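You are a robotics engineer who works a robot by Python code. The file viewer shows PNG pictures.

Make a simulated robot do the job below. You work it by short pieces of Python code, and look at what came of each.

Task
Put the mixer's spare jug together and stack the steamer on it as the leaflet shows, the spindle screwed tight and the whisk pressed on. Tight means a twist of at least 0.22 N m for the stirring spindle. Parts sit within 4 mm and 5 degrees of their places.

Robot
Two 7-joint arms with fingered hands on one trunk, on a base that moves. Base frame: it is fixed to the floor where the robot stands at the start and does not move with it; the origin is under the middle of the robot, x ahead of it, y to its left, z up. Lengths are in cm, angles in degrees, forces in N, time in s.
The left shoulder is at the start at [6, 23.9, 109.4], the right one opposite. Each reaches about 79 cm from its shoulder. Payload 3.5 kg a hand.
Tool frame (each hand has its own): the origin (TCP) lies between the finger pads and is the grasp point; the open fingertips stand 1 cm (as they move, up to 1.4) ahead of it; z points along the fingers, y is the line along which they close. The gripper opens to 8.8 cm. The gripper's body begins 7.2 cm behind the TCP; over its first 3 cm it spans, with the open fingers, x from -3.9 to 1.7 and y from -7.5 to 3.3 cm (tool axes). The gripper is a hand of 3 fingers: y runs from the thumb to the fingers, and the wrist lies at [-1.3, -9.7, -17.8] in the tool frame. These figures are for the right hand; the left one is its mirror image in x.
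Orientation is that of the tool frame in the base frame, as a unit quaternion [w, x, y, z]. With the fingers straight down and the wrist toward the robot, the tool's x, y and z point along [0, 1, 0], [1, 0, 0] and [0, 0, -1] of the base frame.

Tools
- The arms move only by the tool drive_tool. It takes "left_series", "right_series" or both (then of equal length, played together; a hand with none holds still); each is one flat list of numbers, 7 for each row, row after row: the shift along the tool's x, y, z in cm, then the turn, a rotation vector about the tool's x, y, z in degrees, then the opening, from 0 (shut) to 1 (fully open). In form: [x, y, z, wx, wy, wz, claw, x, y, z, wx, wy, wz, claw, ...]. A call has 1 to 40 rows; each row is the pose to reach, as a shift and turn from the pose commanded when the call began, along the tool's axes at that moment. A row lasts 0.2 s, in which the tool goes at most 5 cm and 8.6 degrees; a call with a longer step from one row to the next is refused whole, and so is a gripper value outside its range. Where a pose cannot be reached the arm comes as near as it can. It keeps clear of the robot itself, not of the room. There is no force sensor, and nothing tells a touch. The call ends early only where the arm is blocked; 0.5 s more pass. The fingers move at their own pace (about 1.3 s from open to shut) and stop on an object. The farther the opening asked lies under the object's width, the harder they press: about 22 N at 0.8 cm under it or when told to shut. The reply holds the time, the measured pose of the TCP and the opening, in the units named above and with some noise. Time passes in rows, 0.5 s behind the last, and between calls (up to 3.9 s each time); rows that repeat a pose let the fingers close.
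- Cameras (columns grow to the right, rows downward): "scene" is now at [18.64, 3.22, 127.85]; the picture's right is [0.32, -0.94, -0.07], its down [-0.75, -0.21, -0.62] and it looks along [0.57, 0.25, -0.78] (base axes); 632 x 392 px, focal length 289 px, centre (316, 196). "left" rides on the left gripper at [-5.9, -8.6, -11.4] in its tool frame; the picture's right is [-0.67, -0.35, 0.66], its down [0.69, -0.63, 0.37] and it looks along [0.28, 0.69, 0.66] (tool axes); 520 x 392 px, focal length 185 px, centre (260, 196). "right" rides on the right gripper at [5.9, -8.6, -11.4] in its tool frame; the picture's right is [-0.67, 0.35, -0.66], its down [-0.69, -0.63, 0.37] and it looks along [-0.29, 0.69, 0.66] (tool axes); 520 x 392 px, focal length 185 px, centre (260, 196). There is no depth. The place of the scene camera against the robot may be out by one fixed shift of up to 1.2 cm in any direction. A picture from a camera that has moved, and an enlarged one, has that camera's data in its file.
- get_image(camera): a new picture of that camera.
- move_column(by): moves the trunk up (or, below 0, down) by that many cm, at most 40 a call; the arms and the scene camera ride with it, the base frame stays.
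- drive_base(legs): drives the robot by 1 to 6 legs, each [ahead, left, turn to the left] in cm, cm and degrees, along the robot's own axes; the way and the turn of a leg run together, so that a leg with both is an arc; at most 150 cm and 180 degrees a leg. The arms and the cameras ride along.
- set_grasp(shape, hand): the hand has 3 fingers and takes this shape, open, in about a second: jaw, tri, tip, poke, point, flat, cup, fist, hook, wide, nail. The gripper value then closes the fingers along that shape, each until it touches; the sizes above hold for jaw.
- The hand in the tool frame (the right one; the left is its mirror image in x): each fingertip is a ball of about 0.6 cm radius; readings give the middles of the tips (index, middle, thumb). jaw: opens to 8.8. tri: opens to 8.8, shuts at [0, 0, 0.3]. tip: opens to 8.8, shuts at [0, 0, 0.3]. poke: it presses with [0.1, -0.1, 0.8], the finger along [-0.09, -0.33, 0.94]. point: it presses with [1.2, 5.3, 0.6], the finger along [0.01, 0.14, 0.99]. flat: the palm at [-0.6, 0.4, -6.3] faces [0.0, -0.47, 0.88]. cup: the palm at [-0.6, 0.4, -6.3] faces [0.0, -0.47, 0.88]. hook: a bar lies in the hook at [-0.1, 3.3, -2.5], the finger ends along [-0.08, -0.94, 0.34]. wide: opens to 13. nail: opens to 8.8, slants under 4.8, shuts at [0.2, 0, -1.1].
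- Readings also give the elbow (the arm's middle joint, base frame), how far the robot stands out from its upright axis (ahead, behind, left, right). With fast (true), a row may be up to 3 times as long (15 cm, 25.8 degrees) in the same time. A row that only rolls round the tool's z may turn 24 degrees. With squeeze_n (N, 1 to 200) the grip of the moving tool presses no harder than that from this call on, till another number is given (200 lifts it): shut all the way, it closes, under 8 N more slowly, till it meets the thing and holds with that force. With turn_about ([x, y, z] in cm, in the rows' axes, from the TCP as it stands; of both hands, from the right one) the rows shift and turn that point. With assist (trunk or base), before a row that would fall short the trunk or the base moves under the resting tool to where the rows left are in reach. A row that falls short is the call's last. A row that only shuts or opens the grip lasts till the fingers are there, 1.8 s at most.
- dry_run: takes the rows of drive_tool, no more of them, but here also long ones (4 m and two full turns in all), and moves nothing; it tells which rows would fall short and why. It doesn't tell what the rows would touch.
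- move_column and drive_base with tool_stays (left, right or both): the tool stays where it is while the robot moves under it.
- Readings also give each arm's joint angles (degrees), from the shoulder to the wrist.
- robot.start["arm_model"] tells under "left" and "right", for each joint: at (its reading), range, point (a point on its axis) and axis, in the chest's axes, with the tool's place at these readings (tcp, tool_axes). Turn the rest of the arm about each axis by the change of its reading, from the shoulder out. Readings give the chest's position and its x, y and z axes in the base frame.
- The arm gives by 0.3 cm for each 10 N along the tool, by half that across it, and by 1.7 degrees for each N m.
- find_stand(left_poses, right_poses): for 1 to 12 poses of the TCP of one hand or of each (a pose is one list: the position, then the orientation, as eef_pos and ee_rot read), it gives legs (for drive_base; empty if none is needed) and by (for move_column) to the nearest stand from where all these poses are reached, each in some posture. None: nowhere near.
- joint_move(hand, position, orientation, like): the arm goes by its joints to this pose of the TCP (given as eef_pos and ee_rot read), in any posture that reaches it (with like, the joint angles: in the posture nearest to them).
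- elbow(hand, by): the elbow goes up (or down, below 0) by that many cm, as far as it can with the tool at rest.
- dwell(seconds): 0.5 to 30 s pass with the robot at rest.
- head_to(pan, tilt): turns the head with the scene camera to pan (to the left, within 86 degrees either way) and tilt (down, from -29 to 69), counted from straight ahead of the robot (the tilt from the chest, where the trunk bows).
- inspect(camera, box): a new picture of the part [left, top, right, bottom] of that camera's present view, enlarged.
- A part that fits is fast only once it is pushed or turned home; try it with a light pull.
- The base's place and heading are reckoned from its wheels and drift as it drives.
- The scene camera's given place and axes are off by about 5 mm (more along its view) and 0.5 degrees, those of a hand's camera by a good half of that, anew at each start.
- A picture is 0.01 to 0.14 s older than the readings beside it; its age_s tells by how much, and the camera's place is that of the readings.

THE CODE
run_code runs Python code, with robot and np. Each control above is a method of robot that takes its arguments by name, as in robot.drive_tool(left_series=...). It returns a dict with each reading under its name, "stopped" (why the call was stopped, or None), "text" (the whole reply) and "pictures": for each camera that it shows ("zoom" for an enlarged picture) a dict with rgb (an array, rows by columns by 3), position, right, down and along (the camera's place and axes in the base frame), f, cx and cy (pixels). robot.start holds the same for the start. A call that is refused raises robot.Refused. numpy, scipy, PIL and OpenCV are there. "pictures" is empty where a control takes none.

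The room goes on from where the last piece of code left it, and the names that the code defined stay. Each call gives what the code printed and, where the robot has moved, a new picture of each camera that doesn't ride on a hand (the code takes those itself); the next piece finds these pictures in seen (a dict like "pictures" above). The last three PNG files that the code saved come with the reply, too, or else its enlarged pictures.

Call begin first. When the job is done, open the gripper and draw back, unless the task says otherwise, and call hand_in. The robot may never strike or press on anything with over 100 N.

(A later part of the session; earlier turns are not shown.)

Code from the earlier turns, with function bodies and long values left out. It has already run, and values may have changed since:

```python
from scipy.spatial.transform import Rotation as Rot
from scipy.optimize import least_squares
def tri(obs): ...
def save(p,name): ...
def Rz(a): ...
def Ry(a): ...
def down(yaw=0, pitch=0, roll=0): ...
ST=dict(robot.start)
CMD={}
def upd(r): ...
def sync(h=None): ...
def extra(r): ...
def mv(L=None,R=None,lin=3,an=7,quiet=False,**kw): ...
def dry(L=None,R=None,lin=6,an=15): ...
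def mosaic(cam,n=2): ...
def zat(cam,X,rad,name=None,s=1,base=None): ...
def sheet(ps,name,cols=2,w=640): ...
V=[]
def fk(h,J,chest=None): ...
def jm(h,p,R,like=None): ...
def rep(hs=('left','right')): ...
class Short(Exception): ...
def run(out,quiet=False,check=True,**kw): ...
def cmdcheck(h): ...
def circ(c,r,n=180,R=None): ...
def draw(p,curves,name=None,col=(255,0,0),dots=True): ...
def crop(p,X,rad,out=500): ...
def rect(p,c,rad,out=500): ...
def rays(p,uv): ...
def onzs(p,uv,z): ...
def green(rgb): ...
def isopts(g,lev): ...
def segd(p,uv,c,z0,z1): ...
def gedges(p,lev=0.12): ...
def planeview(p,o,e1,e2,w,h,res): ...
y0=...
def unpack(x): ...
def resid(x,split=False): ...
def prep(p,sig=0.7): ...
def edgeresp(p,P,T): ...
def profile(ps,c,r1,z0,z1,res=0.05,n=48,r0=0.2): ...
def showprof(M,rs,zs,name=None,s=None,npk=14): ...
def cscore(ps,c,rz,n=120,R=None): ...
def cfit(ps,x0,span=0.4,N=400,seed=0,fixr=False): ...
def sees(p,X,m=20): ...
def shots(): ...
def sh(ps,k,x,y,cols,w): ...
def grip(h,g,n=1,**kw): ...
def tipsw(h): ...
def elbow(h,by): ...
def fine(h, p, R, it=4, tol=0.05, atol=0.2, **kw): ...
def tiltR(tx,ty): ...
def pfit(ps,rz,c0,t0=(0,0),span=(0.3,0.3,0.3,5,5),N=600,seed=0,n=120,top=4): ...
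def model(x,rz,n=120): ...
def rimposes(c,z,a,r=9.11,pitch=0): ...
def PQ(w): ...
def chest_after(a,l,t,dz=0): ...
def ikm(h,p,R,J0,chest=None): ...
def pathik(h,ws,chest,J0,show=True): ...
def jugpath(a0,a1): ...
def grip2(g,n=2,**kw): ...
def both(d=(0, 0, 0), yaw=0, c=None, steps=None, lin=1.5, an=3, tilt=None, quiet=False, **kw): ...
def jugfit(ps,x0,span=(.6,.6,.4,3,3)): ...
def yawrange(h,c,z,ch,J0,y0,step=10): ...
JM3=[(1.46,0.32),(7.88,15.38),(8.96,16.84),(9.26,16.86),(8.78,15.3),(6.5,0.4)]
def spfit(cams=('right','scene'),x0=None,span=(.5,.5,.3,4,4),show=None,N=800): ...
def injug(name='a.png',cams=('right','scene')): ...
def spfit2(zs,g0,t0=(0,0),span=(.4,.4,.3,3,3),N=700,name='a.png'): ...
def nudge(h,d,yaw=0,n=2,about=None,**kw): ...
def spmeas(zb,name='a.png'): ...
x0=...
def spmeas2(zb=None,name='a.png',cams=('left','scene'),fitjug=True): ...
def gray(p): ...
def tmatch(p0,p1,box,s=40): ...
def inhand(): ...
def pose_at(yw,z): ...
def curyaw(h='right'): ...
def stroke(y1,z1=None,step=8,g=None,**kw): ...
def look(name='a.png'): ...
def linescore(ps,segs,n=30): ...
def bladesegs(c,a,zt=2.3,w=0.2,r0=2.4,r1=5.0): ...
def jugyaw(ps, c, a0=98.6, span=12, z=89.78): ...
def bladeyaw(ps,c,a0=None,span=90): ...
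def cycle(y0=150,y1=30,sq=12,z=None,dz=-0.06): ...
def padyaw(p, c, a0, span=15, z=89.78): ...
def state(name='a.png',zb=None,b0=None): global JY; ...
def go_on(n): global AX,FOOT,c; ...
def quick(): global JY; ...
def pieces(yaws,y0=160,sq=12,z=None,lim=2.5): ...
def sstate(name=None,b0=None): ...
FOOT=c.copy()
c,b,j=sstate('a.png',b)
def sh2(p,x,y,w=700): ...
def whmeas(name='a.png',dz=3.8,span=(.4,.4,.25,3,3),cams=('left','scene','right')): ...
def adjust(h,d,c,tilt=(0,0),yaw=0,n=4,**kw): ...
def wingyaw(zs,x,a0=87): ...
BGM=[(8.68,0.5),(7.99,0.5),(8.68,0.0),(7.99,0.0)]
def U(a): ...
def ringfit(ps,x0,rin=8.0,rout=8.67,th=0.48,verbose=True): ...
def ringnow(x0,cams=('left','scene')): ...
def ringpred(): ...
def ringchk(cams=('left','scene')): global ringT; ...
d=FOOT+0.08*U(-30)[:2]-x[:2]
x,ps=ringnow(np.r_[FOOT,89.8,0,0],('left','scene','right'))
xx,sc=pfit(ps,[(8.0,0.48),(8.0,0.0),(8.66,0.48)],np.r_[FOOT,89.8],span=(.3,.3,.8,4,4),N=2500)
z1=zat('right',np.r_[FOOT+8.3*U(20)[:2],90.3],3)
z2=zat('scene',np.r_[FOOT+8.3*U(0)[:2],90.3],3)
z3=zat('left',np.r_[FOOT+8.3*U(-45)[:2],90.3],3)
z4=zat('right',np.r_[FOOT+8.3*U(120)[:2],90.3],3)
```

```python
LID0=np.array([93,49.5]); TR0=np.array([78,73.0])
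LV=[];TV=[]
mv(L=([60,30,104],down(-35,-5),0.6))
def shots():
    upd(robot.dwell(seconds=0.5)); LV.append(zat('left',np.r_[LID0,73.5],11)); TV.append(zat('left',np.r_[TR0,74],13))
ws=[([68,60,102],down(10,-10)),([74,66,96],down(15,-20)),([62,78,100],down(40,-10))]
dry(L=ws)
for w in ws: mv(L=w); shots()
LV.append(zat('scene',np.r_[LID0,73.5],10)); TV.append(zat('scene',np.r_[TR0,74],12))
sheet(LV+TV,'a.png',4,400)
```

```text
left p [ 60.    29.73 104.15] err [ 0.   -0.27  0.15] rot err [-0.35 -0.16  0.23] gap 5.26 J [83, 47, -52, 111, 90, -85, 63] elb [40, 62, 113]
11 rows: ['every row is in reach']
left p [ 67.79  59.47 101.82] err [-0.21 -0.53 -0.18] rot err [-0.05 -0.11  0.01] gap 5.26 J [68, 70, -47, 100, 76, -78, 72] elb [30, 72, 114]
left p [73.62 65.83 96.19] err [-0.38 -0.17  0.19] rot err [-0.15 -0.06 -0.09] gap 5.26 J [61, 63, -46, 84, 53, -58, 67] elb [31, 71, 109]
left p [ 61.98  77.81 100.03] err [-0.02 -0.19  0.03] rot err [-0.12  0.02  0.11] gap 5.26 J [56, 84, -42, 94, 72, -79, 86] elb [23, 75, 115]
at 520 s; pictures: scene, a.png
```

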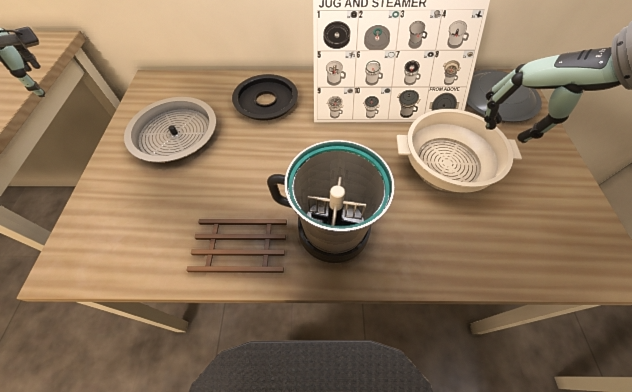

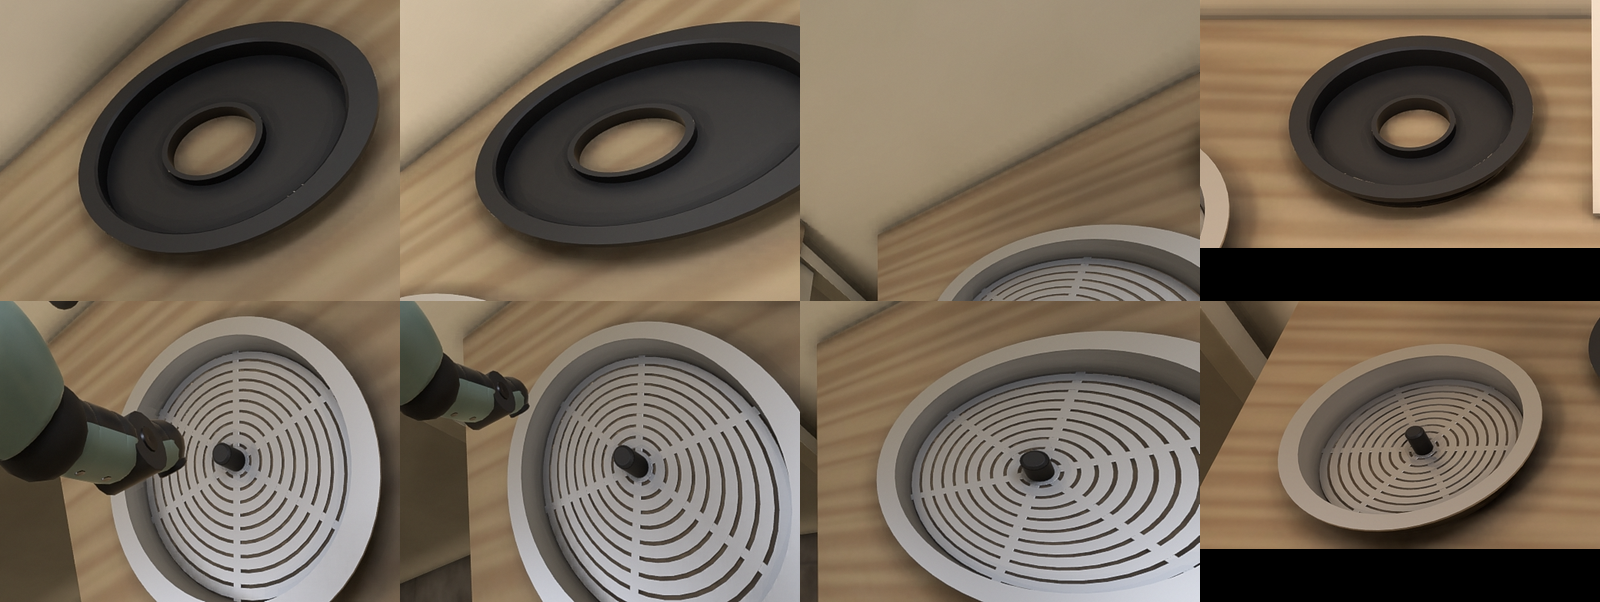

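```python
def gcfit(ps,pts,z0,rr,N=1500,span=0.8):
    return cfit(ps,[pts[0],pts[1],rr,z0],span,N)
LVV=[LV[0],LV[1],LV[3],V[11],V[15],V[14]]
Xl=tri([sh(LV,0,213,143,4,400),sh(LV,1,632,140,4,400),sh(LV,3,1413,123,4,400)]); print(Xl)
xl,sc=gcfit(LVV,Xl[0],74.2,9.3); print(xl,sc)
M,rs_,zs_=profile(LVV,xl[:2],11,71.3,76,0.04); A=showprof(M,rs_,zs_,None,s=4,npk=12)
Xt=tri([sh(TV,0,222,453-301,4,400),sh(TV,1,625,456-301,4,400),sh(TV,2,1033,460-301,4,400),sh(TV,3,1415,432-301,4,400)]); print(Xt)
xt,sc=cfit(TV,[Xt[0][0],Xt[0][1],0.65,Xt[0][2]],0.2); print(xt,sc)
M,rs_,zs_=profile(TV,xt[:2],13,71.3,77.5,0.04); B=showprof(M,rs_,zs_,None,s=4,npk=25)
sheet([A,B],'a.png',1,1100)
```

```text
(array([93.16, 48.43, 73.45]), [0.11, 0.03, 0.08])
[93.54 48.54  9.79 74.3 ] 0.46436871921494327
peaks (r,z,val): [(3.0, 72.16, 0.48), (9.8, 74.28, 0.46), (3.2, 73.12, 0.44), (3.0, 73.28, 0.44), (8.24, 74.08, 0.43), (2.28, 72.6, 0.4), (2.52, 72.6, 0.39), (3.56, 72.76, 0.33), (8.56, 72.2, 0.31), (9.0, 73.48, 0.31), (8.04, 72.68, 0.31), (10.48, 73.76, 0.26)]
(array([76.93, 70.87, 74.15]), [0.02, 0.11, 0.23, 0.12])
[76.9  70.9   0.86 74.3 ] 0.38435961432746424
peaks (r,z,val): [(5.24, 72.1, 0.46), (5.04, 72.1, 0.46), (6.92, 72.1, 0.45), (6.0, 72.1, 0.45), (4.08, 72.1, 0.45), (6.2, 72.1, 0.44), (7.16, 72.1, 0.44), (4.28, 72.1, 0.44), (7.88, 72.1, 0.43), (5.16, 71.9, 0.43), (7.08, 71.9, 0.42), (6.12, 71.9, 0.42), (8.04, 71.9, 0.41), (3.36, 72.1, 0.41), (4.2, 71.9, 0.41), (3.12, 72.1, 0.41), (8.12, 72.1, 0.4), (2.4, 72.1, 0.38), (0.88, 72.14, 0.37), (0.84, 74.3, 0.37), (3.24, 71.9, 0.37), (8.84, 72.1, 0.37), (9.0, 71.86, 0.36), (2.16, 72.1, 0.33), (10.36, 74.7, 0.32)]
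at 520 s; pictures: a.png
```

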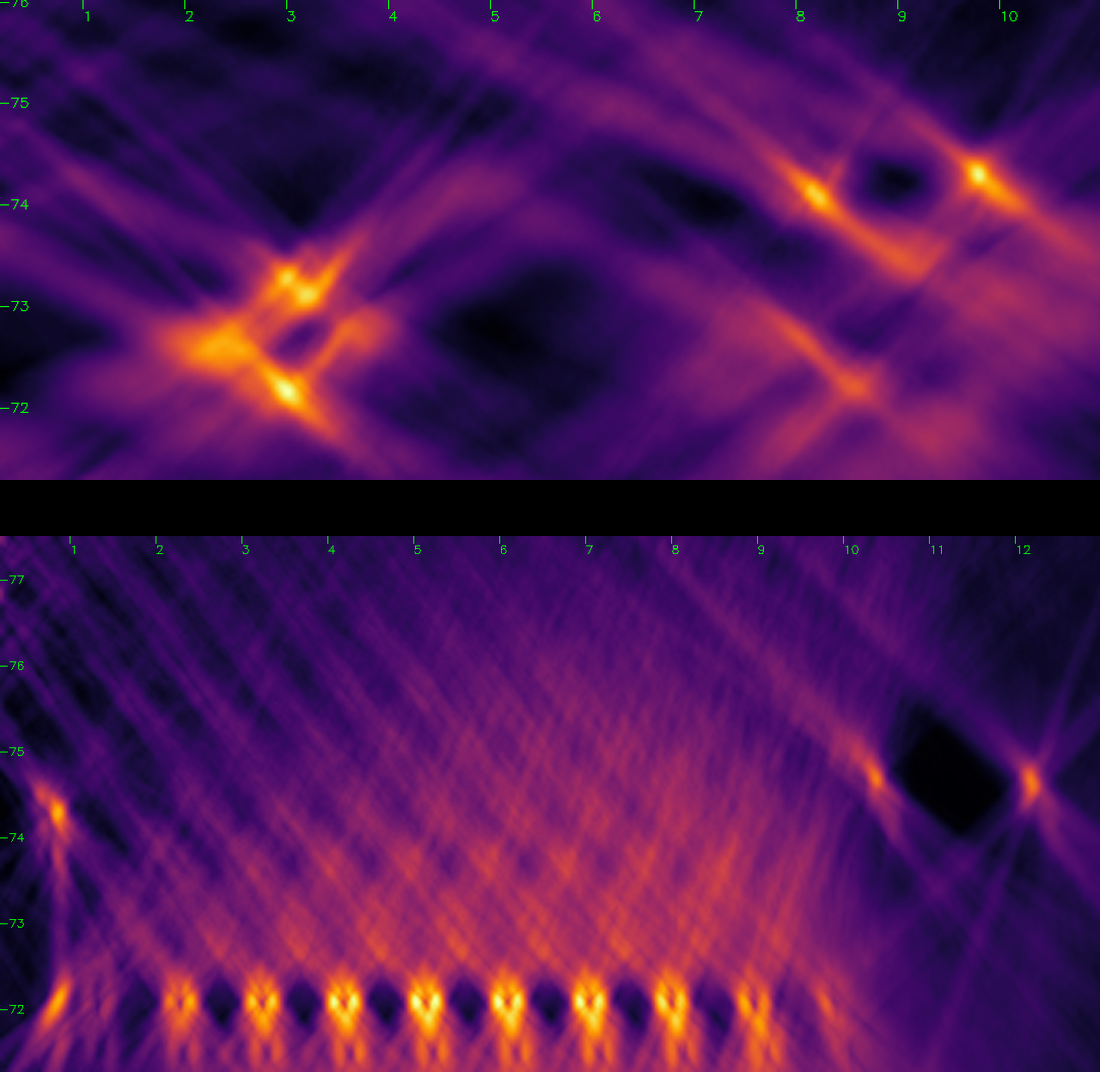

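```python
LID0=xl[:2].copy(); TR0=xt[:2].copy(); CV0=np.array([106.5,-20.5])
for h in('left','right'):
    for yw in(8,):
        r=robot.find_stand(**{h+'_poses':[PQ((np.r_[LID0,73.3],down(yw))),PQ((np.r_[LID0,85],down(yw)))]}); print('lid',h,yw,r['text'].replace('\n',' '))
for pt in(0,-20,-35):
    r=robot.find_stand(right_poses=[PQ((np.r_[CV0,77],down(0,pt))),PQ((np.r_[CV0,90],down(0,pt)))]); print('cover',pt,r['text'].replace('\n',' '))
mv(L=([52,60,100],down(-60)))
ws=[([45,52,90],down(-130,-20))]
dry(L=ws); mv(L=ws); upd(robot.dwell(seconds=0.5))
b=mosaic('left'); 
x0,y0,hd=ST['robot x, y, heading']
def rob(a,l,z): return np.array([x0,y0,0])+Rz(hd)@[a,l,z]
save(draw(b,[np.array([rob(a,0,z) for z in np.arange(40,115,1)]) for a in(0,10,20)]+[np.array([rob(a,0,z) for a in np.arange(0,26,1)]) for z in(72,90)]),'a.png')
```

```text
lid left 8 legs: [[7.5, 0.0, 0.0], [0.0, 0.0, -15.0]] by: -20.0
lid right 8 legs: [[7.5, 0.0, 0.0], [0.0, 0.0, 60.0]] by: -10.0
cover 0 legs: [[7.5, -45.0, 0.0], [0.0, 0.0, 60.0]] by: -10.0
cover -20 legs: [[7.5, -22.5, 0.0], [0.0, 0.0, 15.0]] by: -20.0
cover -35 legs: [[7.5, -22.5, 0.0]] by: -20.0
left p [ 52.01  59.95 100.01] err [ 0.01 -0.05  0.01] rot err [-0.24 -0.42 -0.2 ] gap 5.26 J [47, 87, -31, 103, 140, -79, -22] elb [20, 76, 115]
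5 rows: ['left hand would fall short: row 4, 5 (row 4: joint 5 at its end (1 is at the shoulder); short by 1.3 cm and 7.0 degrees; another posture of the arm reaches the last pose; with assist the robot looks for a place from which the rows are in reach)']
Traceback (most recent call last):
  File "code93", line 10, in <module>
    dry(L=ws); mv(L=ws); upd(robot.dwell(seconds=0.5))
               ~~^^^^^^
  File "code9", line 61, in mv
    def mv(L=None,R=None,lin=3,an=7,quiet=False,**kw): return run(plan(L,R,lin,an),quiet,**kw)
                                                              ~~~^^^^^^^^^^^^^^^^^^^^^^^^^^^^^
  File "code17", line 13, in run
    if 'every row is in reach' not in d['text']: raise Short('dry: '+d['text'])
                                                 ^^^^^^^^^^^^^^^^^^^^^^^^^^^^^^
Short: dry: left hand would fall short: row 8, 9, 10, 11 (row 8: joint 5 at its end (1 is at the shoulder); short by 0.3 cm and 2.0 degrees; another posture of the arm reaches the last pose; with assist the robot looks for a place from which the rows are in reach)
left fingertips at the last pose, as now bent (base frame): [[42.4, 49.9, 90.8], [43.5, 49.0, 90.8], [46.9, 54.1, 88.6]]
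at 523 s; pictures: scene
```

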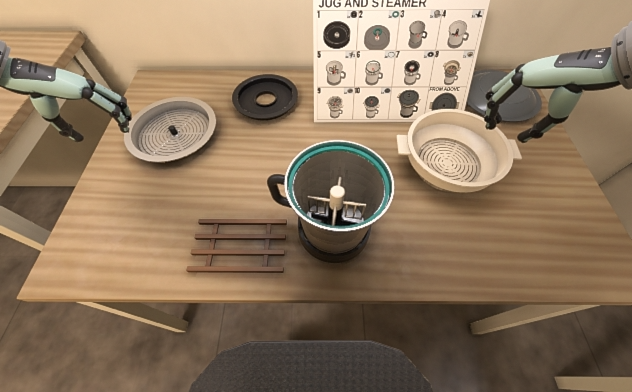

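```python
ws=[([42,58,84],down(-100,-15))]
dry(L=ws); mv(L=ws); upd(robot.dwell(seconds=0.5))
b=mosaic('left'); 
def rob(a,l,z):
    x0,y0,hd=ST['robot x, y, heading']; return np.array([x0,y0,0])+Rz(hd)@[a,l,z]
save(draw(b,[np.array([rob(a,0,z) for z in np.arange(40,115,1)]) for a in(0,10,20)]+[np.array([rob(a,0,z) for a in np.arange(0,26,1)]) for z in(72,90)]),'a.png')
```

```text
4 rows: ['every row is in reach']
left p [41.96 57.81 83.89] err [-0.04 -0.19 -0.11] rot err [-0.23 -0.12  0.19] gap 5.26 J [25, 74, -31, 97, 155, -95, -69] elb [18, 75, 106]
at 526 s; pictures: scene, a.png
```

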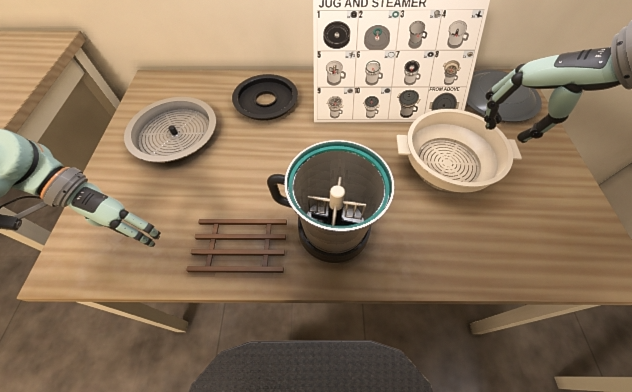

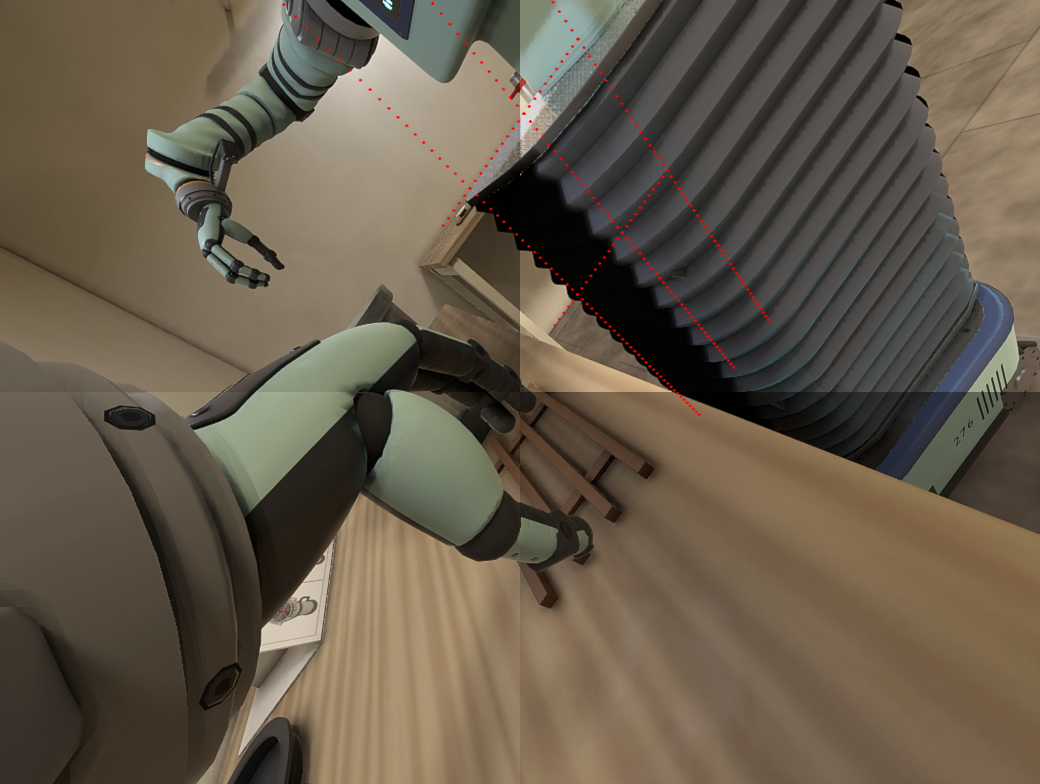

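```python
mv(L=([52,58,102],down(-40)))
def chest_model(a,l,t,zc):
    x,y,hd=ST['robot x, y, heading']; o=np.array([x,y,0])+Rz(hd)@[a,l,0]
    pit=8.2+(114.9-zc)*3.7/5.5; off=1.8+(114.9-zc)*1.4/5.5
    return o+Rz(hd+t)@[off,0,zc],Rz(hd+t)@Ry(pit)
for st_ in((3,3,-35,107),(3,6,-42,107),(3,6,-42,114.9)):
    ch=chest_model(*st_); print(st_,ch[0])
    for yw in(-10,):
        o=pathik('left',[(np.r_[LID0-[15,0],98],down(yw)),(np.r_[LID0,85],down(yw)),(np.r_[LID0,73.2],down(yw))],ch,[60,70,-50,80,90,-70,70])
        print('   shoulder',fk('left',o[-1][0],ch)[2][1])
```

```text
left p [ 52.22  57.91 101.91] err [ 0.22 -0.09 -0.09] rot err [-0.1  -0.05  0.16] gap 5.26 J [50, 93, -33, 114, 125, -66, 4] elb [19, 76, 118]
(3, 3, -35, 107) [ 16.36  23.13 107.  ]
   left [  14.   84.   24.  104.  100. -100.   61.] e 0.00 m 40 elb [ 48.  67. 104.]
   left [ 47.  65.  -7.  61.  77. -78.  29.] e 0.00 m 59 elb [56. 57. 98.]
   left [ 44.  56.  -9.  50.  69. -60.  18.] e 0.00 m 48 elb [56. 55. 93.]
   shoulder [ 31.62  42.16 106.41]
(3, 6, -42, 107) [ 15.69  25.69 107.  ]
   left [   5.   77.   39.  108.  101. -111.   66.] e 0.00 m 36 elb [ 50.  67. 101.]
   left [ 35.  65.   9.  67.  74. -84.  33.] e 0.00 m 65 elb [57. 58. 96.]
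   left [ 33.  56.   6.  58.  65. -65.  22.] e 0.00 m 56 elb [56. 56. 92.]
   shoulder [ 32.9   42.98 106.25]
(3, 6, -42, 114.9) [ 14.01  26.8  114.9 ]
   left [ 43. 118. -56. 110.  90. -42.  62.] e 0.00 m 29 elb [ 47.  67. 127.]
   left [ 49.  78. -55.  56.  94. -43.  29.] e 0.00 m 54 elb [ 58.  59. 111.]
   left [ 46.  57. -47.  28.  97. -34.   4.] e 0.00 m 26 elb [ 58.  52. 103.]
   shoulder [ 31.55  43.77 114.83]
at 528 s; pictures: scene
```

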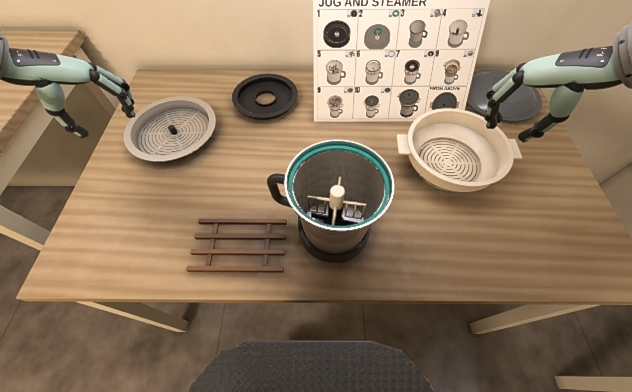

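```python
mv(L=([52,60,107],down(10),0.9),R=([52,2,108],down(55)))
HOME=list(ST['robot x, y, heading'])
def drive(legs,**kw):
    r=upd(robot.drive_base(legs=legs,**kw)); print(extra(r),ST['robot x, y, heading']); sync(); return r
drive([[0,6,-42]])
def goto(x,y,hd,**kw):
    x0,y0,h0=ST['robot x, y, heading']; d=Rz(-h0)@[x-x0,y-y0,0]
    legs=[]
    if np.hypot(d[0],d[1])>0.5: legs.append([float(d[0]),float(d[1]),0])
    if abs(hd-h0)>0.5: legs.append([0,0,float(hd-h0)])
    return drive(legs,**kw)
r=upd(robot.move_column(by=-4)); sync(); print(extra(r)); rep()
upd(robot.head_to(pan=50,tilt=35))
x0,y0,hd=ST['robot x, y, heading']; print('centre to edge',27.7-((x0-10.43)*np.cos(np.radians(8.4))+(y0-21.4)*np.sin(np.radians(8.4))))
```

```text
left p [ 51.84  59.81 106.99] err [-0.16 -0.19 -0.01] rot err [-0.1  -0.66  0.14] gap 7.88 J [64, 98, -38, 126, 103, -85, 78] elb [18, 76, 121]
right p [ 51.99   2.   108.07] err [-0.01  0.    0.07] rot err [ 0.07 -0.14  0.09] gap 2.69 J [71, 110, -46, 133, 132, -61, 15] elb [28, -28, 125]
[] [11.92, 27.57, -33.5]
[]
left p [ 67.88  28.27 103.09] err [0. 0. 0.] rot err [0. 0. 0.] gap 7.88 J [62, 102, -32, 128, 105, -84, 79] elb [54, 62, 118]
right p [ 29.63 -14.76 104.03] err [0. 0. 0.] rot err [0. 0. 0.] gap 2.69 J [55, 117, -28, 134, 137, -56, 10] elb [-8, -20, 123]
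centre to edge 25.324651937655066
at 535 s; pictures: scene
```

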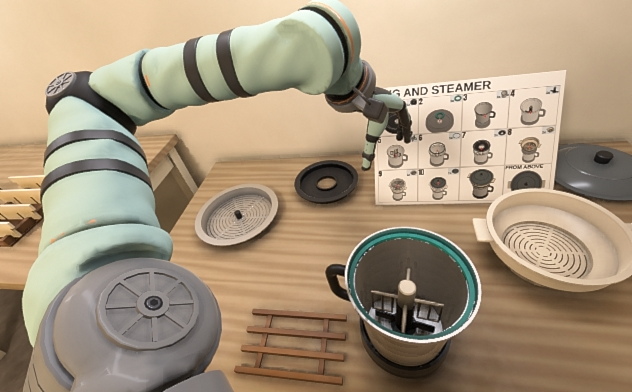

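```python
upd(robot.set_grasp(shape='jaw',hand='left')); CMD['left']=CMD['left'][:2]+(1.0,)
YL=-10
ws=[([76,52,100],down(YL)),(np.r_[LID0,86],down(YL)),(np.r_[LID0,73.2],down(YL))]
dry(L=ws)
mv(L=ws[:2])
upd(robot.dwell(seconds=0.5))
LM=[(3.0,0.16),(9.8,2.28),(3.25,1.2),(3.0,1.25),(8.24,2.08)]
a=zat('left',np.r_[LID0,73],11); s=zat('scene',np.r_[LID0,73],10)
for p in(a,s): print(pfit([p],LM,np.r_[LID0,72],span=(1,1,0,0,0),N=1000))
xl,sc=pfit([a],LM,np.r_[LID0,72],span=(1,1,0,0,0),N=1000); LID0=xl[:2].copy()
a1=zat('left',np.r_[LID0,73],5)
mv(L=(np.r_[LID0,77],down(YL)),lin=2)
upd(robot.dwell(seconds=0.5))
a2=zat('left',np.r_[LID0,73],5.5)
xl,sc=pfit([a2],LM,np.r_[LID0,72],span=(.3,.3,0.2,0,0),N=600); print(xl,sc)
M,rs_,zs_=profile([a1,a2],xl[:2],4.2,71.5,74,0.02,r0=2.2); showprof(M,rs_,zs_,None,npk=8)
sheet([a,a2],'a.png',2,700)
```

```text
12 rows: ['every row is in reach']
left p [93.88 48.33 85.93] err [ 0.34 -0.21 -0.07] rot err [-0.16  0.01 -0.3 ] gap 8.09 J [56, 87, -57, 62, 101, -48, 30] elb [58, 59, 110]
(array([93.46, 48.82, 72.  ,  0.  ,  0.  ]), np.float64(0.3284385770070841))
(array([93.54, 48.7 , 72.  ,  0.  ,  0.  ]), np.float64(0.42207265690929247))
left p [93.75 48.63 76.91] err [ 0.29 -0.19 -0.09] rot err [-0.16  0.01 -0.3 ] gap 8.09 J [50, 78, -58, 54, 97, -37, 24] elb [58, 58, 105]
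[93.57 48.76 72.02  0.    0.  ] 0.15896897021505765
peaks (r,z,val): [(3.14, 71.9, 0.31), (2.96, 72.2, 0.29), (2.68, 72.58, 0.29), (2.8, 72.4, 0.27), (3.26, 71.76, 0.27), (3.22, 71.58, 0.26), (3.38, 72.42, 0.25), (3.42, 73.28, 0.25)]
at 545 s; pictures: scene, a.png
```

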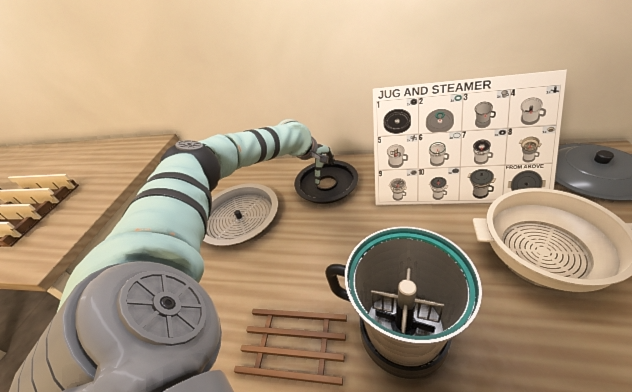

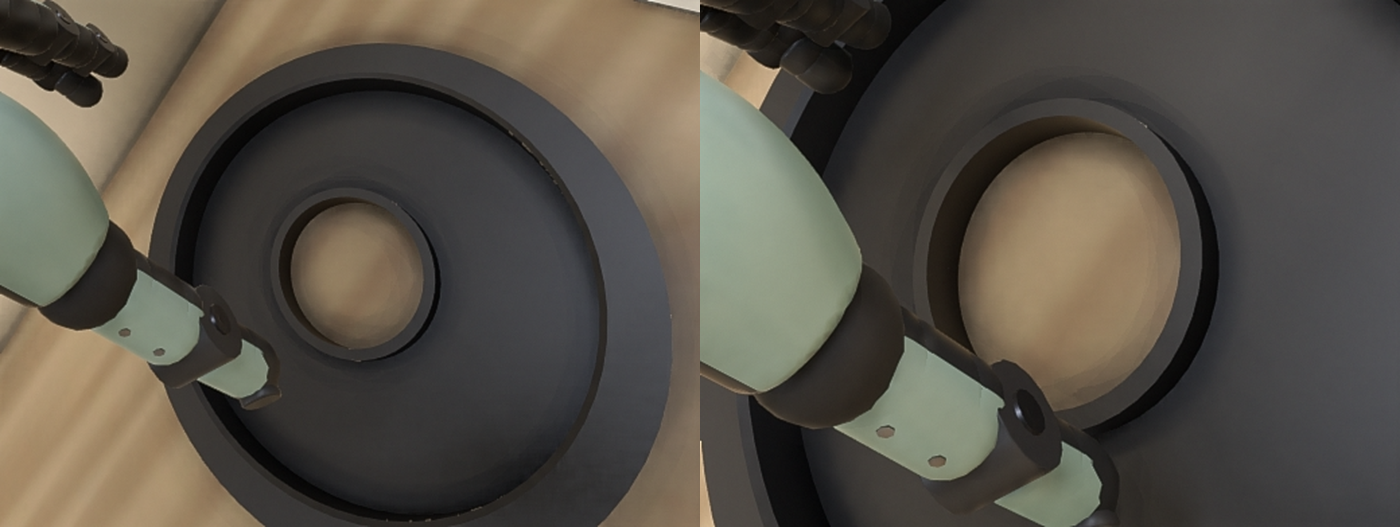

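```python
LM=[(3.0,0.1),(9.8,2.28),(3.4,1.27),(3.0,1.27),(3.38,0.42),(8.24,2.08)]
grip('left',0.95,1)
adjust('left',[-0.2,0,-2.5],CMD['left'][0],n=4)
mv(L=(CMD['left'][0]+[0,0,-1.2],down(YL,-0.7)),lin=0.3)
print(tipsw('left'))
grip('left',0.8,1); grip('left',0.0,4,squeeze_n=6); grip('left',0.0,2,squeeze_n=12); print(ST['left_finger_gap'],ST['left_fingertips'],tipsw('left'))
b0=zat('left',np.r_[LID0,73],5.5)
nudge('left',[0,0,1.5],n=5)
def partfit(Mod,c,cams=('left','scene'),t0=(0,0),rad=11,span=(.4,.4,.5,3,3),N=800,zc=1):
    ps=[zat(cn,np.array(c)+[0,0,zc],rad) for cn in cams]; x,sc=pfit(ps,Mod,c,t0,span=span,N=N); print('fit',x,round(sc,2)); return x,ps
x,ps=partfit(LM,np.r_[LID0,73.4])
upd(robot.dwell(seconds=5))
x,ps=partfit(LM,x[:3]); print(ST['left_fingertips'])
sheet([b0,zat('left',np.r_[LID0,74.5],5.5),draw(ps[0],model(x,LM)),draw(ps[1],model(x,LM))],'a.png',2,600)
```

```text
left p [93.6  48.57 74.4 ] err [ 0.34 -0.25 -0.1 ] rot err [-0.24  0.1  -0.3 ] gap 8.36 J [50, 75, -60, 51, 98, -34, 22] elb [58, 57, 104]
left p [93.56 48.78 73.32] err [ 0.3  -0.04  0.02] rot err [-0.12 -0.27 -0.3 ] gap 8.36 J [49, 74, -60, 50, 97, -31, 21] elb [58, 57, 103]
[[98.1  47.39 73.16]
 [98.38 48.76 73.18]
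 [88.9  49.68 73.1 ]]
6.59 [[-0.58, 3.6, 0.32], [0.91, 3.63, 0.33], [0.01, -3.77, 0.27]] [[97.03 47.5  73.1 ]
 [97.33 48.96 73.08]
 [89.89 49.39 73.05]]
left p [93.69 48.81 74.65] err [ 0.43 -0.01 -0.15] rot err [-0.36 -0.16 -0.3 ] gap 6.53 J [49, 76, -60, 52, 97, -32, 23] elb [58, 57, 104]
fit [93.65 48.77 73.15 -1.23  0.  ] 0.27
fit [93.65 48.74 73.14 -1.24  0.03] 0.28
[[-0.58, 3.6, 0.32], [0.9, 3.64, 0.4], [0.01, -3.77, 0.27]]
at 559 s; pictures: scene, a.png
```

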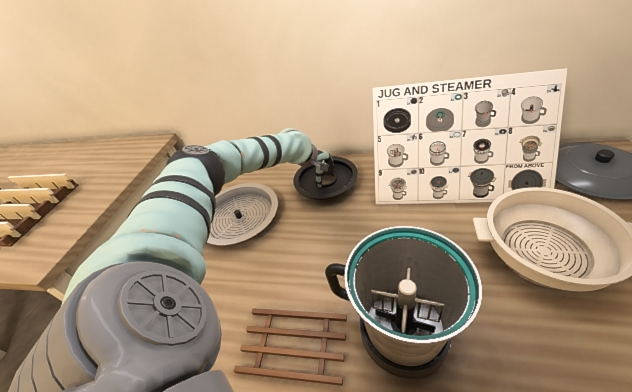

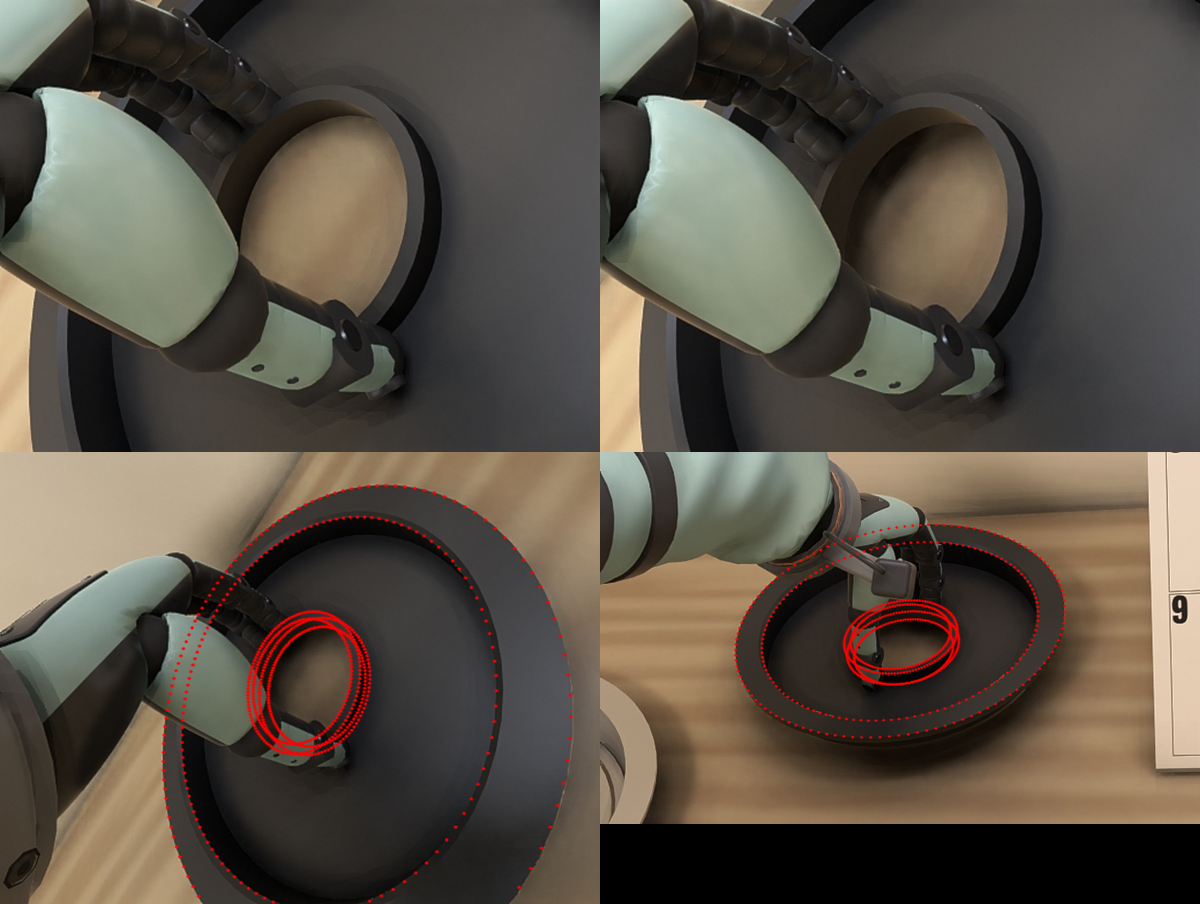

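```python
ws=[(CMD['left'][0]+[0,0,3],None),([70,47,78.5],down(-25,-0.7))]
dry(L=ws); mv(L=ws,lin=2,an=4)
def home(x,y,hd,**kw):
    x0,y0,h0=ST['robot x, y, heading']
    # first shift (away from the table), then turn
    return goto(x,y,hd,**kw)
r=goto(*HOME,tool_stays='left'); rep()
upd(robot.head_to(pan=0,tilt=46))
print(ST['left_fingertips'])
```

```text
5 rows: ['every row is in reach']
left p [70.37 46.96 78.46] err [ 0.37 -0.04 -0.04] rot err [-0.13  0.23 -0.01] gap 6.59 J [20, 113, -58, 120, 16, -22, 109] elb [50, 65, 119]
['cut short: leg 2'] [10.33, 21.38, -32.0]
left p [70.52 46.88 78.41] err [0. 0. 0.] rot err [0. 0. 0.] gap 6.55 J [22, 115, -63, 112, -6, -9, 122] elb [47, 60, 120]
right p [ 29.57 -20.59 104.11] err [0. 0. 0.] rot err [0. 0. 0.] gap 2.69 J [55, 117, -28, 134, 137, -56, 10] elb [-8, -27, 123]
[[-0.53, 3.52, 0.35], [0.95, 3.45, 0.29], [0.0, -3.8, 0.28]]
at 567 s; pictures: scene
```

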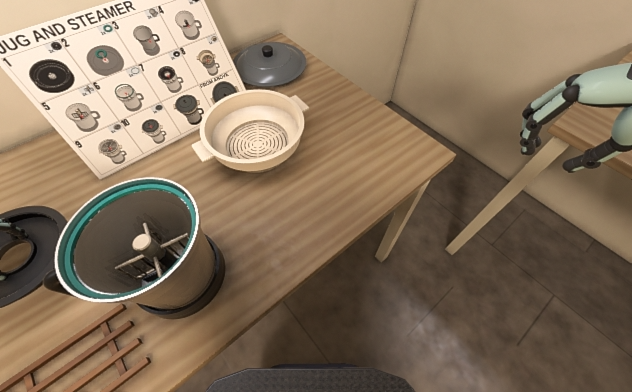

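```python
elbow('left',-12); elbow('left',-8)
r=goto(*HOME,tool_stays='left'); rep()
print(ST['left_fingertips'])
```

```text
['left hand out of reach, approached as far as the arm can: row 1']
left p [70.51 46.92 78.39] err [-0.01  0.04 -0.02] rot err [0. 0. 0.] gap 6.49 J [89, 116, -127, 111, 24, -10, 85] elb [46, 62, 118]
['left hand out of reach, approached as far as the arm can: row 1']
left p [70.53 46.95 78.36] err [ 0.01  0.07 -0.05] rot err [0. 0. 0.] gap 6.49 J [104, 117, -142, 110, 33, -11, 74] elb [45, 62, 118]
[] [10.77, 21.24, 8.1]
left p [70.87 46.54 78.43] err [0. 0. 0.] rot err [0. 0. 0.] gap 6.51 J [114, 42, -141, 81, 40, 2, 90] elb [43, 57, 118]
right p [ 51.84   1.46 104.07] err [0. 0. 0.] rot err [0. 0. 0.] gap 2.69 J [56, 118, -28, 135, 138, -56, 10] elb [27, -28, 123]
[[-0.53, 3.52, 0.35], [0.75, 3.62, 0.36], [0.15, -3.79, 0.27]]
at 576 s; pictures: scene
```

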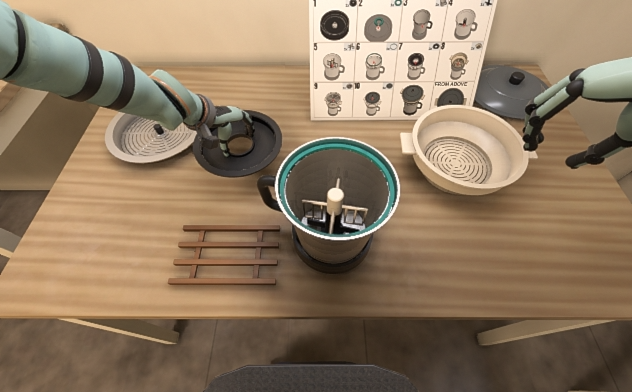

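```python
ws=[([66,47,88],None),([62,45,98],None),(np.r_[FOOT,98],down(-35,-0.7)),(np.r_[FOOT,91.5],down(-35,-0.7))]
dry(L=ws)
J=np.array(ST['left_joint angles']); p,R,_=CMD['left']
o=pathik('left',[(p,R)]+[(w[0],R if w[1] is None else w[1]) for w in ws],None,J)
```

```text
10 rows: ['left hand would fall short: row 3, 4, 5, 6, 7, 8 (row 3: joint 3, 7 at its end (1 is at the shoulder); short by 4.6 cm and 1.0 degrees; another posture of the arm reaches the last pose; with assist the robot looks for a place from which the rows are in reach)']
   left [ 113.   42. -141.   80.   38.    3.   92.] e 0.00 m 6 elb [ 44.  57. 117.]
   left [ 118.   63. -124.  100.   91.  -22.   39.] e 0.01 m 23 elb [ 37.  65. 122.]
   left [ 119.   75. -105.  112.  101.  -45.   44.] e 0.00 m 32 elb [ 32.  68. 123.]
   left [121.  48. -92. 122.  87. -60.  85.] e 0.00 m 22 elb [ 42.  57. 124.]
   left [108.  44. -90. 122.  75. -65.  90.] e 0.00 m 22 elb [ 44.  58. 117.]
at 576 s; pictures: scene
```

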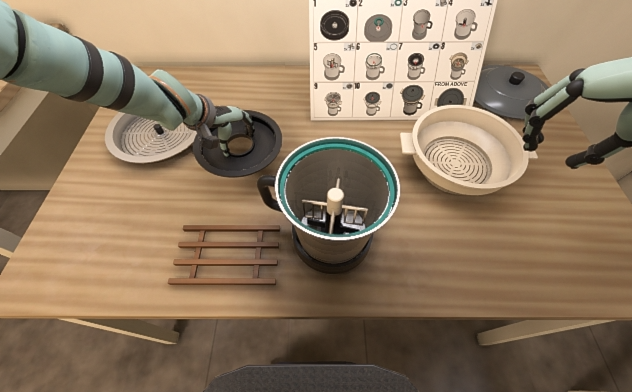

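```python
J=np.array(ST['left_joint angles']); p,R,_=CMD['left']; pf,Rf_,_=fk('left',J)
for j6 in(-10,-25):
    def f(q):
        P,Q,_=fk('left',q); return np.r_[Rot.from_matrix(Q@Rf_.T).as_rotvec()*200,(q[5]-j6)*5,(q-J)*0.1]
    q=least_squares(f,J).x; print(np.round(q),fk('left',q)[0]-pf,fk('left',q)[2][3])
tail=[([62,45,98],None),(np.r_[FOOT,98],down(-35,-0.7)),(np.r_[FOOT,91.5],down(-35,-0.7))]
for d in([0,-5,3],[0,0,8],[5,0,8],[-3,-4,8],[-6,0,0],[0,6,4]):
    print(d,end=' '); dry(L=[(p+d,R)]+tail,lin=2.5)
```

```text
[ 112.   40. -134.   86.   43.  -10.   93.] [-1.62 -5.85 -1.18] [ 44.43  56.01 116.73]
[ 109.   36. -124.   92.   45.  -25.   98.] [ -4.37 -12.61  -2.14] [ 45.22  54.58 114.97]
[0, -5, 3] 24 rows: ['every row is in reach']
[0, 0, 8] 23 rows: ['left hand would fall short: row 8, 9, 10, 11, 12, 13, 14, 15, 16, 17, 18, 19 (row 8: joint 3, 7 at its end (1 is at the shoulder); short by 1.3 cm and 1.0 degrees; another posture of the arm reaches the last pose; with assist the robot looks for a place from which the rows are in reach)']
[5, 0, 8] 25 rows: ['left hand would fall short: row 11, 12, 13, 14, 15, 16, 17, 18, 19, 20, 21 (row 11: joint 3, 7 at its end (1 is at the shoulder); short by 2.5 cm and 1.0 degrees; another posture of the arm reaches the last pose; with assist the robot looks for a place from which the rows are in reach)']
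[-3, -4, 8] 23 rows: ['every row is in reach']
[-6, 0, 0] 24 rows: ['every row is in reach']
[0, 6, 4] 24 rows: ['left hand would fall short: row 9, 10, 11, 12, 13, 14, 15, 16, 17, 18, 19, 20 (row 9: joint 3, 7 at its end (1 is at the shoulder); short by 1.3 cm and 1.0 degrees; another posture of the arm reaches the last pose; with assist the robot looks for a place from which the rows are in reach)']
at 576 s; pictures: scene
```

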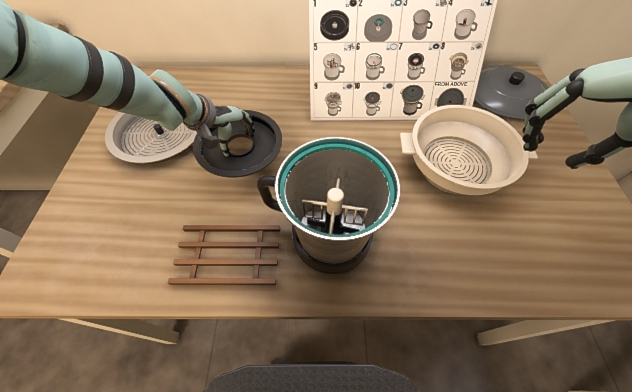

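```python
mv(L=(p+[0,-5,3],R),lin=1.2)
mv(L=[([66,45,90],None),([62,44,98],None)],lin=2)
s=zat('scene',np.r_[FOOT,88],12); xj,sc=pfit([s],JM3[2:4],np.r_[FOOT,74.4],span=(1,1,0,0,0),N=1000); print('jug',xj,sc); FOOT=xj[:2].copy()
mv(L=[(np.r_[FOOT,98],down(-45,-0.7)),(np.r_[FOOT,94.2],down(-45,-0.7))],lin=2,an=4)
upd(robot.dwell(seconds=0.5))
LM2=LM+[(9.8,2.0),(8.6,0.05)]
x,ps=partfit(LM2,np.r_[FOOT,92.7],('left','scene','right'))
print(ST['left_fingertips'])
sheet([draw(q,model(x,LM2,80)) for q in ps],'a.png',2,680)
```

```text
left p [70.74 41.57 81.52] err [-0.13  0.03  0.09] rot err [0. 0. 0.] gap 6.66 J [121, 37, -143, 85, 45, -1, 95] elb [44, 54, 121]
left p [61.97 43.86 98.08] err [-0.03 -0.14  0.08] rot err [0. 0. 0.] gap 6.53 J [88, 72, -62, 112, 98, -71, 52] elb [34, 70, 114]
jug [53.82 23.37 74.4   0.    0.  ] 0.666988607734766
left p [53.72 23.24 94.38] err [-0.1  -0.13  0.18] rot err [0.01 0.17 0.03] gap 6.53 J [94, 45, -69, 120, 86, -76, 70] elb [43, 60, 111]
fit [53.58 23.37 92.71  0.62 -0.97] 0.26
[[-0.53, 3.52, 0.35], [0.91, 3.42, 0.29], [-0.04, -3.87, 0.35]]
at 586 s; pictures: scene, a.png
```

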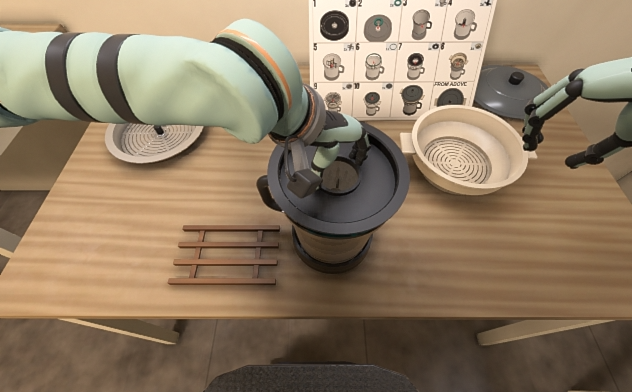

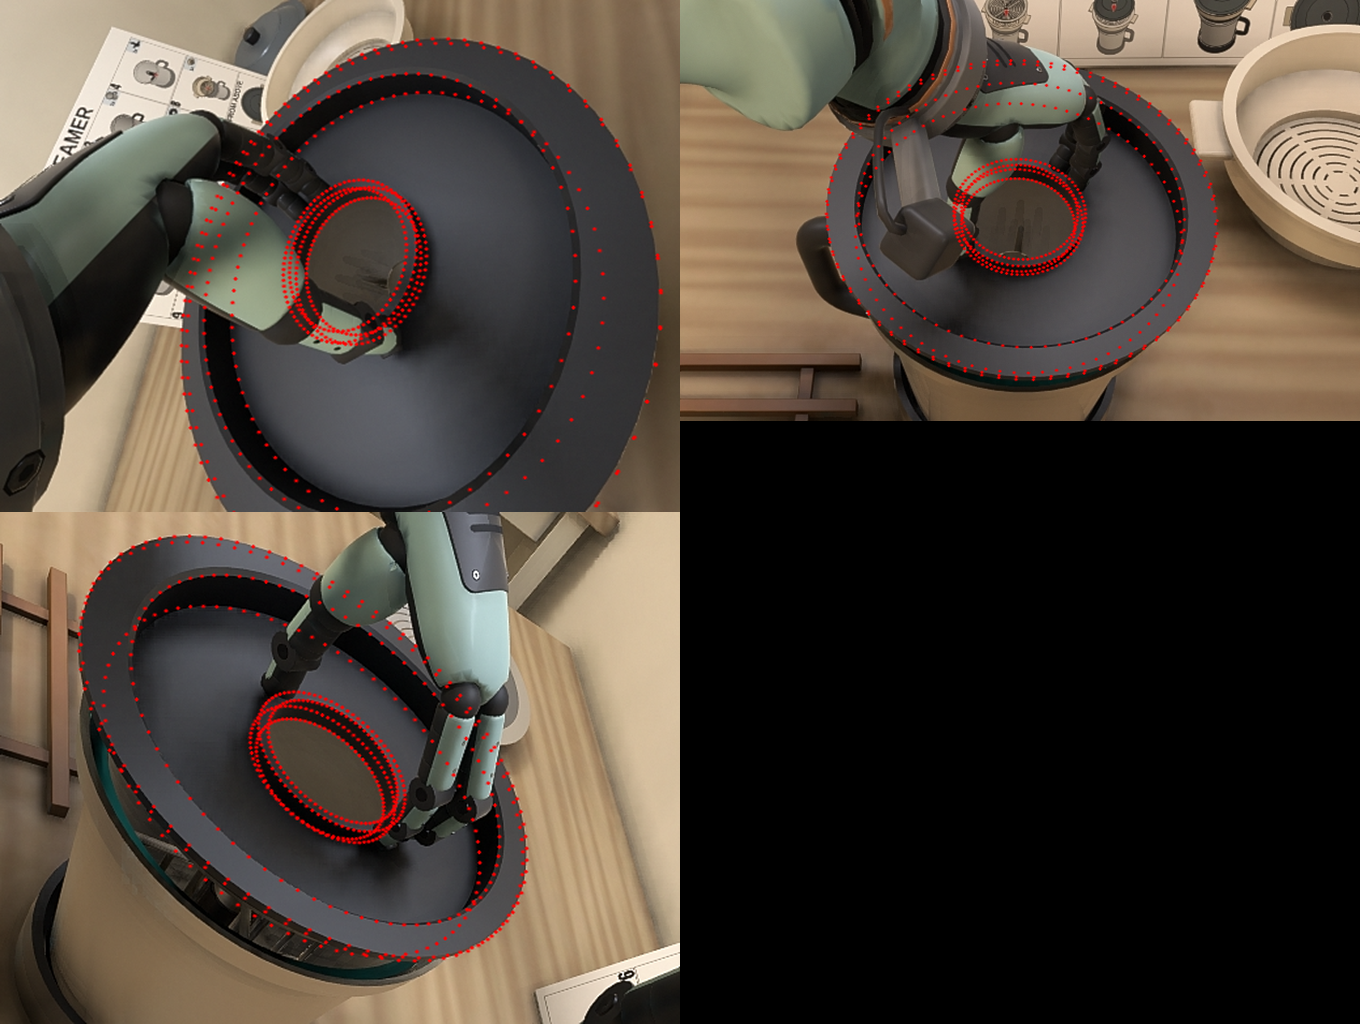

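```python
xs_,sc=pfit([ps[1]],LM,x[:3],x[3:],span=(.3,.3,0,0,0),N=300); print('scene only',xs_)
adjust('left',np.r_[FOOT-xs_[:2],91.55-x[2]],x[:3],-x[3:],n=4)
x,ps=partfit(LM,np.r_[FOOT,91.55],('left','scene','right'),span=(.3,.3,.3,1.5,1.5))
xs_,sc=pfit([ps[1]],LM,x[:3],x[3:],span=(.3,.3,0,0,0),N=300); print('scene only',xs_)
adjust('left',np.r_[FOOT-xs_[:2],90.25-x[2]],x[:3],-x[3:],n=6)
x,ps=partfit(LM,np.r_[FOOT,90.4],('left','scene','right'),span=(.3,.3,.8,2,2))
sheet(ps[1:],'a.png',2,680)
```

```text
scene only [53.6  23.39 92.71  0.62 -0.97]
left p [53.91 23.36 93.15] err [-0.16 -0.    0.12] rot err [ 0.05 -0.3   0.02] gap 6.53 J [93, 44, -70, 120, 84, -75, 69] elb [43, 60, 110]
fit [53.85 23.41 91.52  0.3  -0.34] 0.3
scene only [53.85 23.41 91.52  0.3  -0.34]
left p [53.92 23.23 91.84] err [-0.13 -0.09  0.08] rot err [-0.07  0.06  0.17] gap 6.54 J [91, 44, -70, 120, 83, -74, 69] elb [43, 60, 109]
fit [53.83 23.32 90.36 -0.03  0.11] 0.28
at 588 s; pictures: scene, a.png
```

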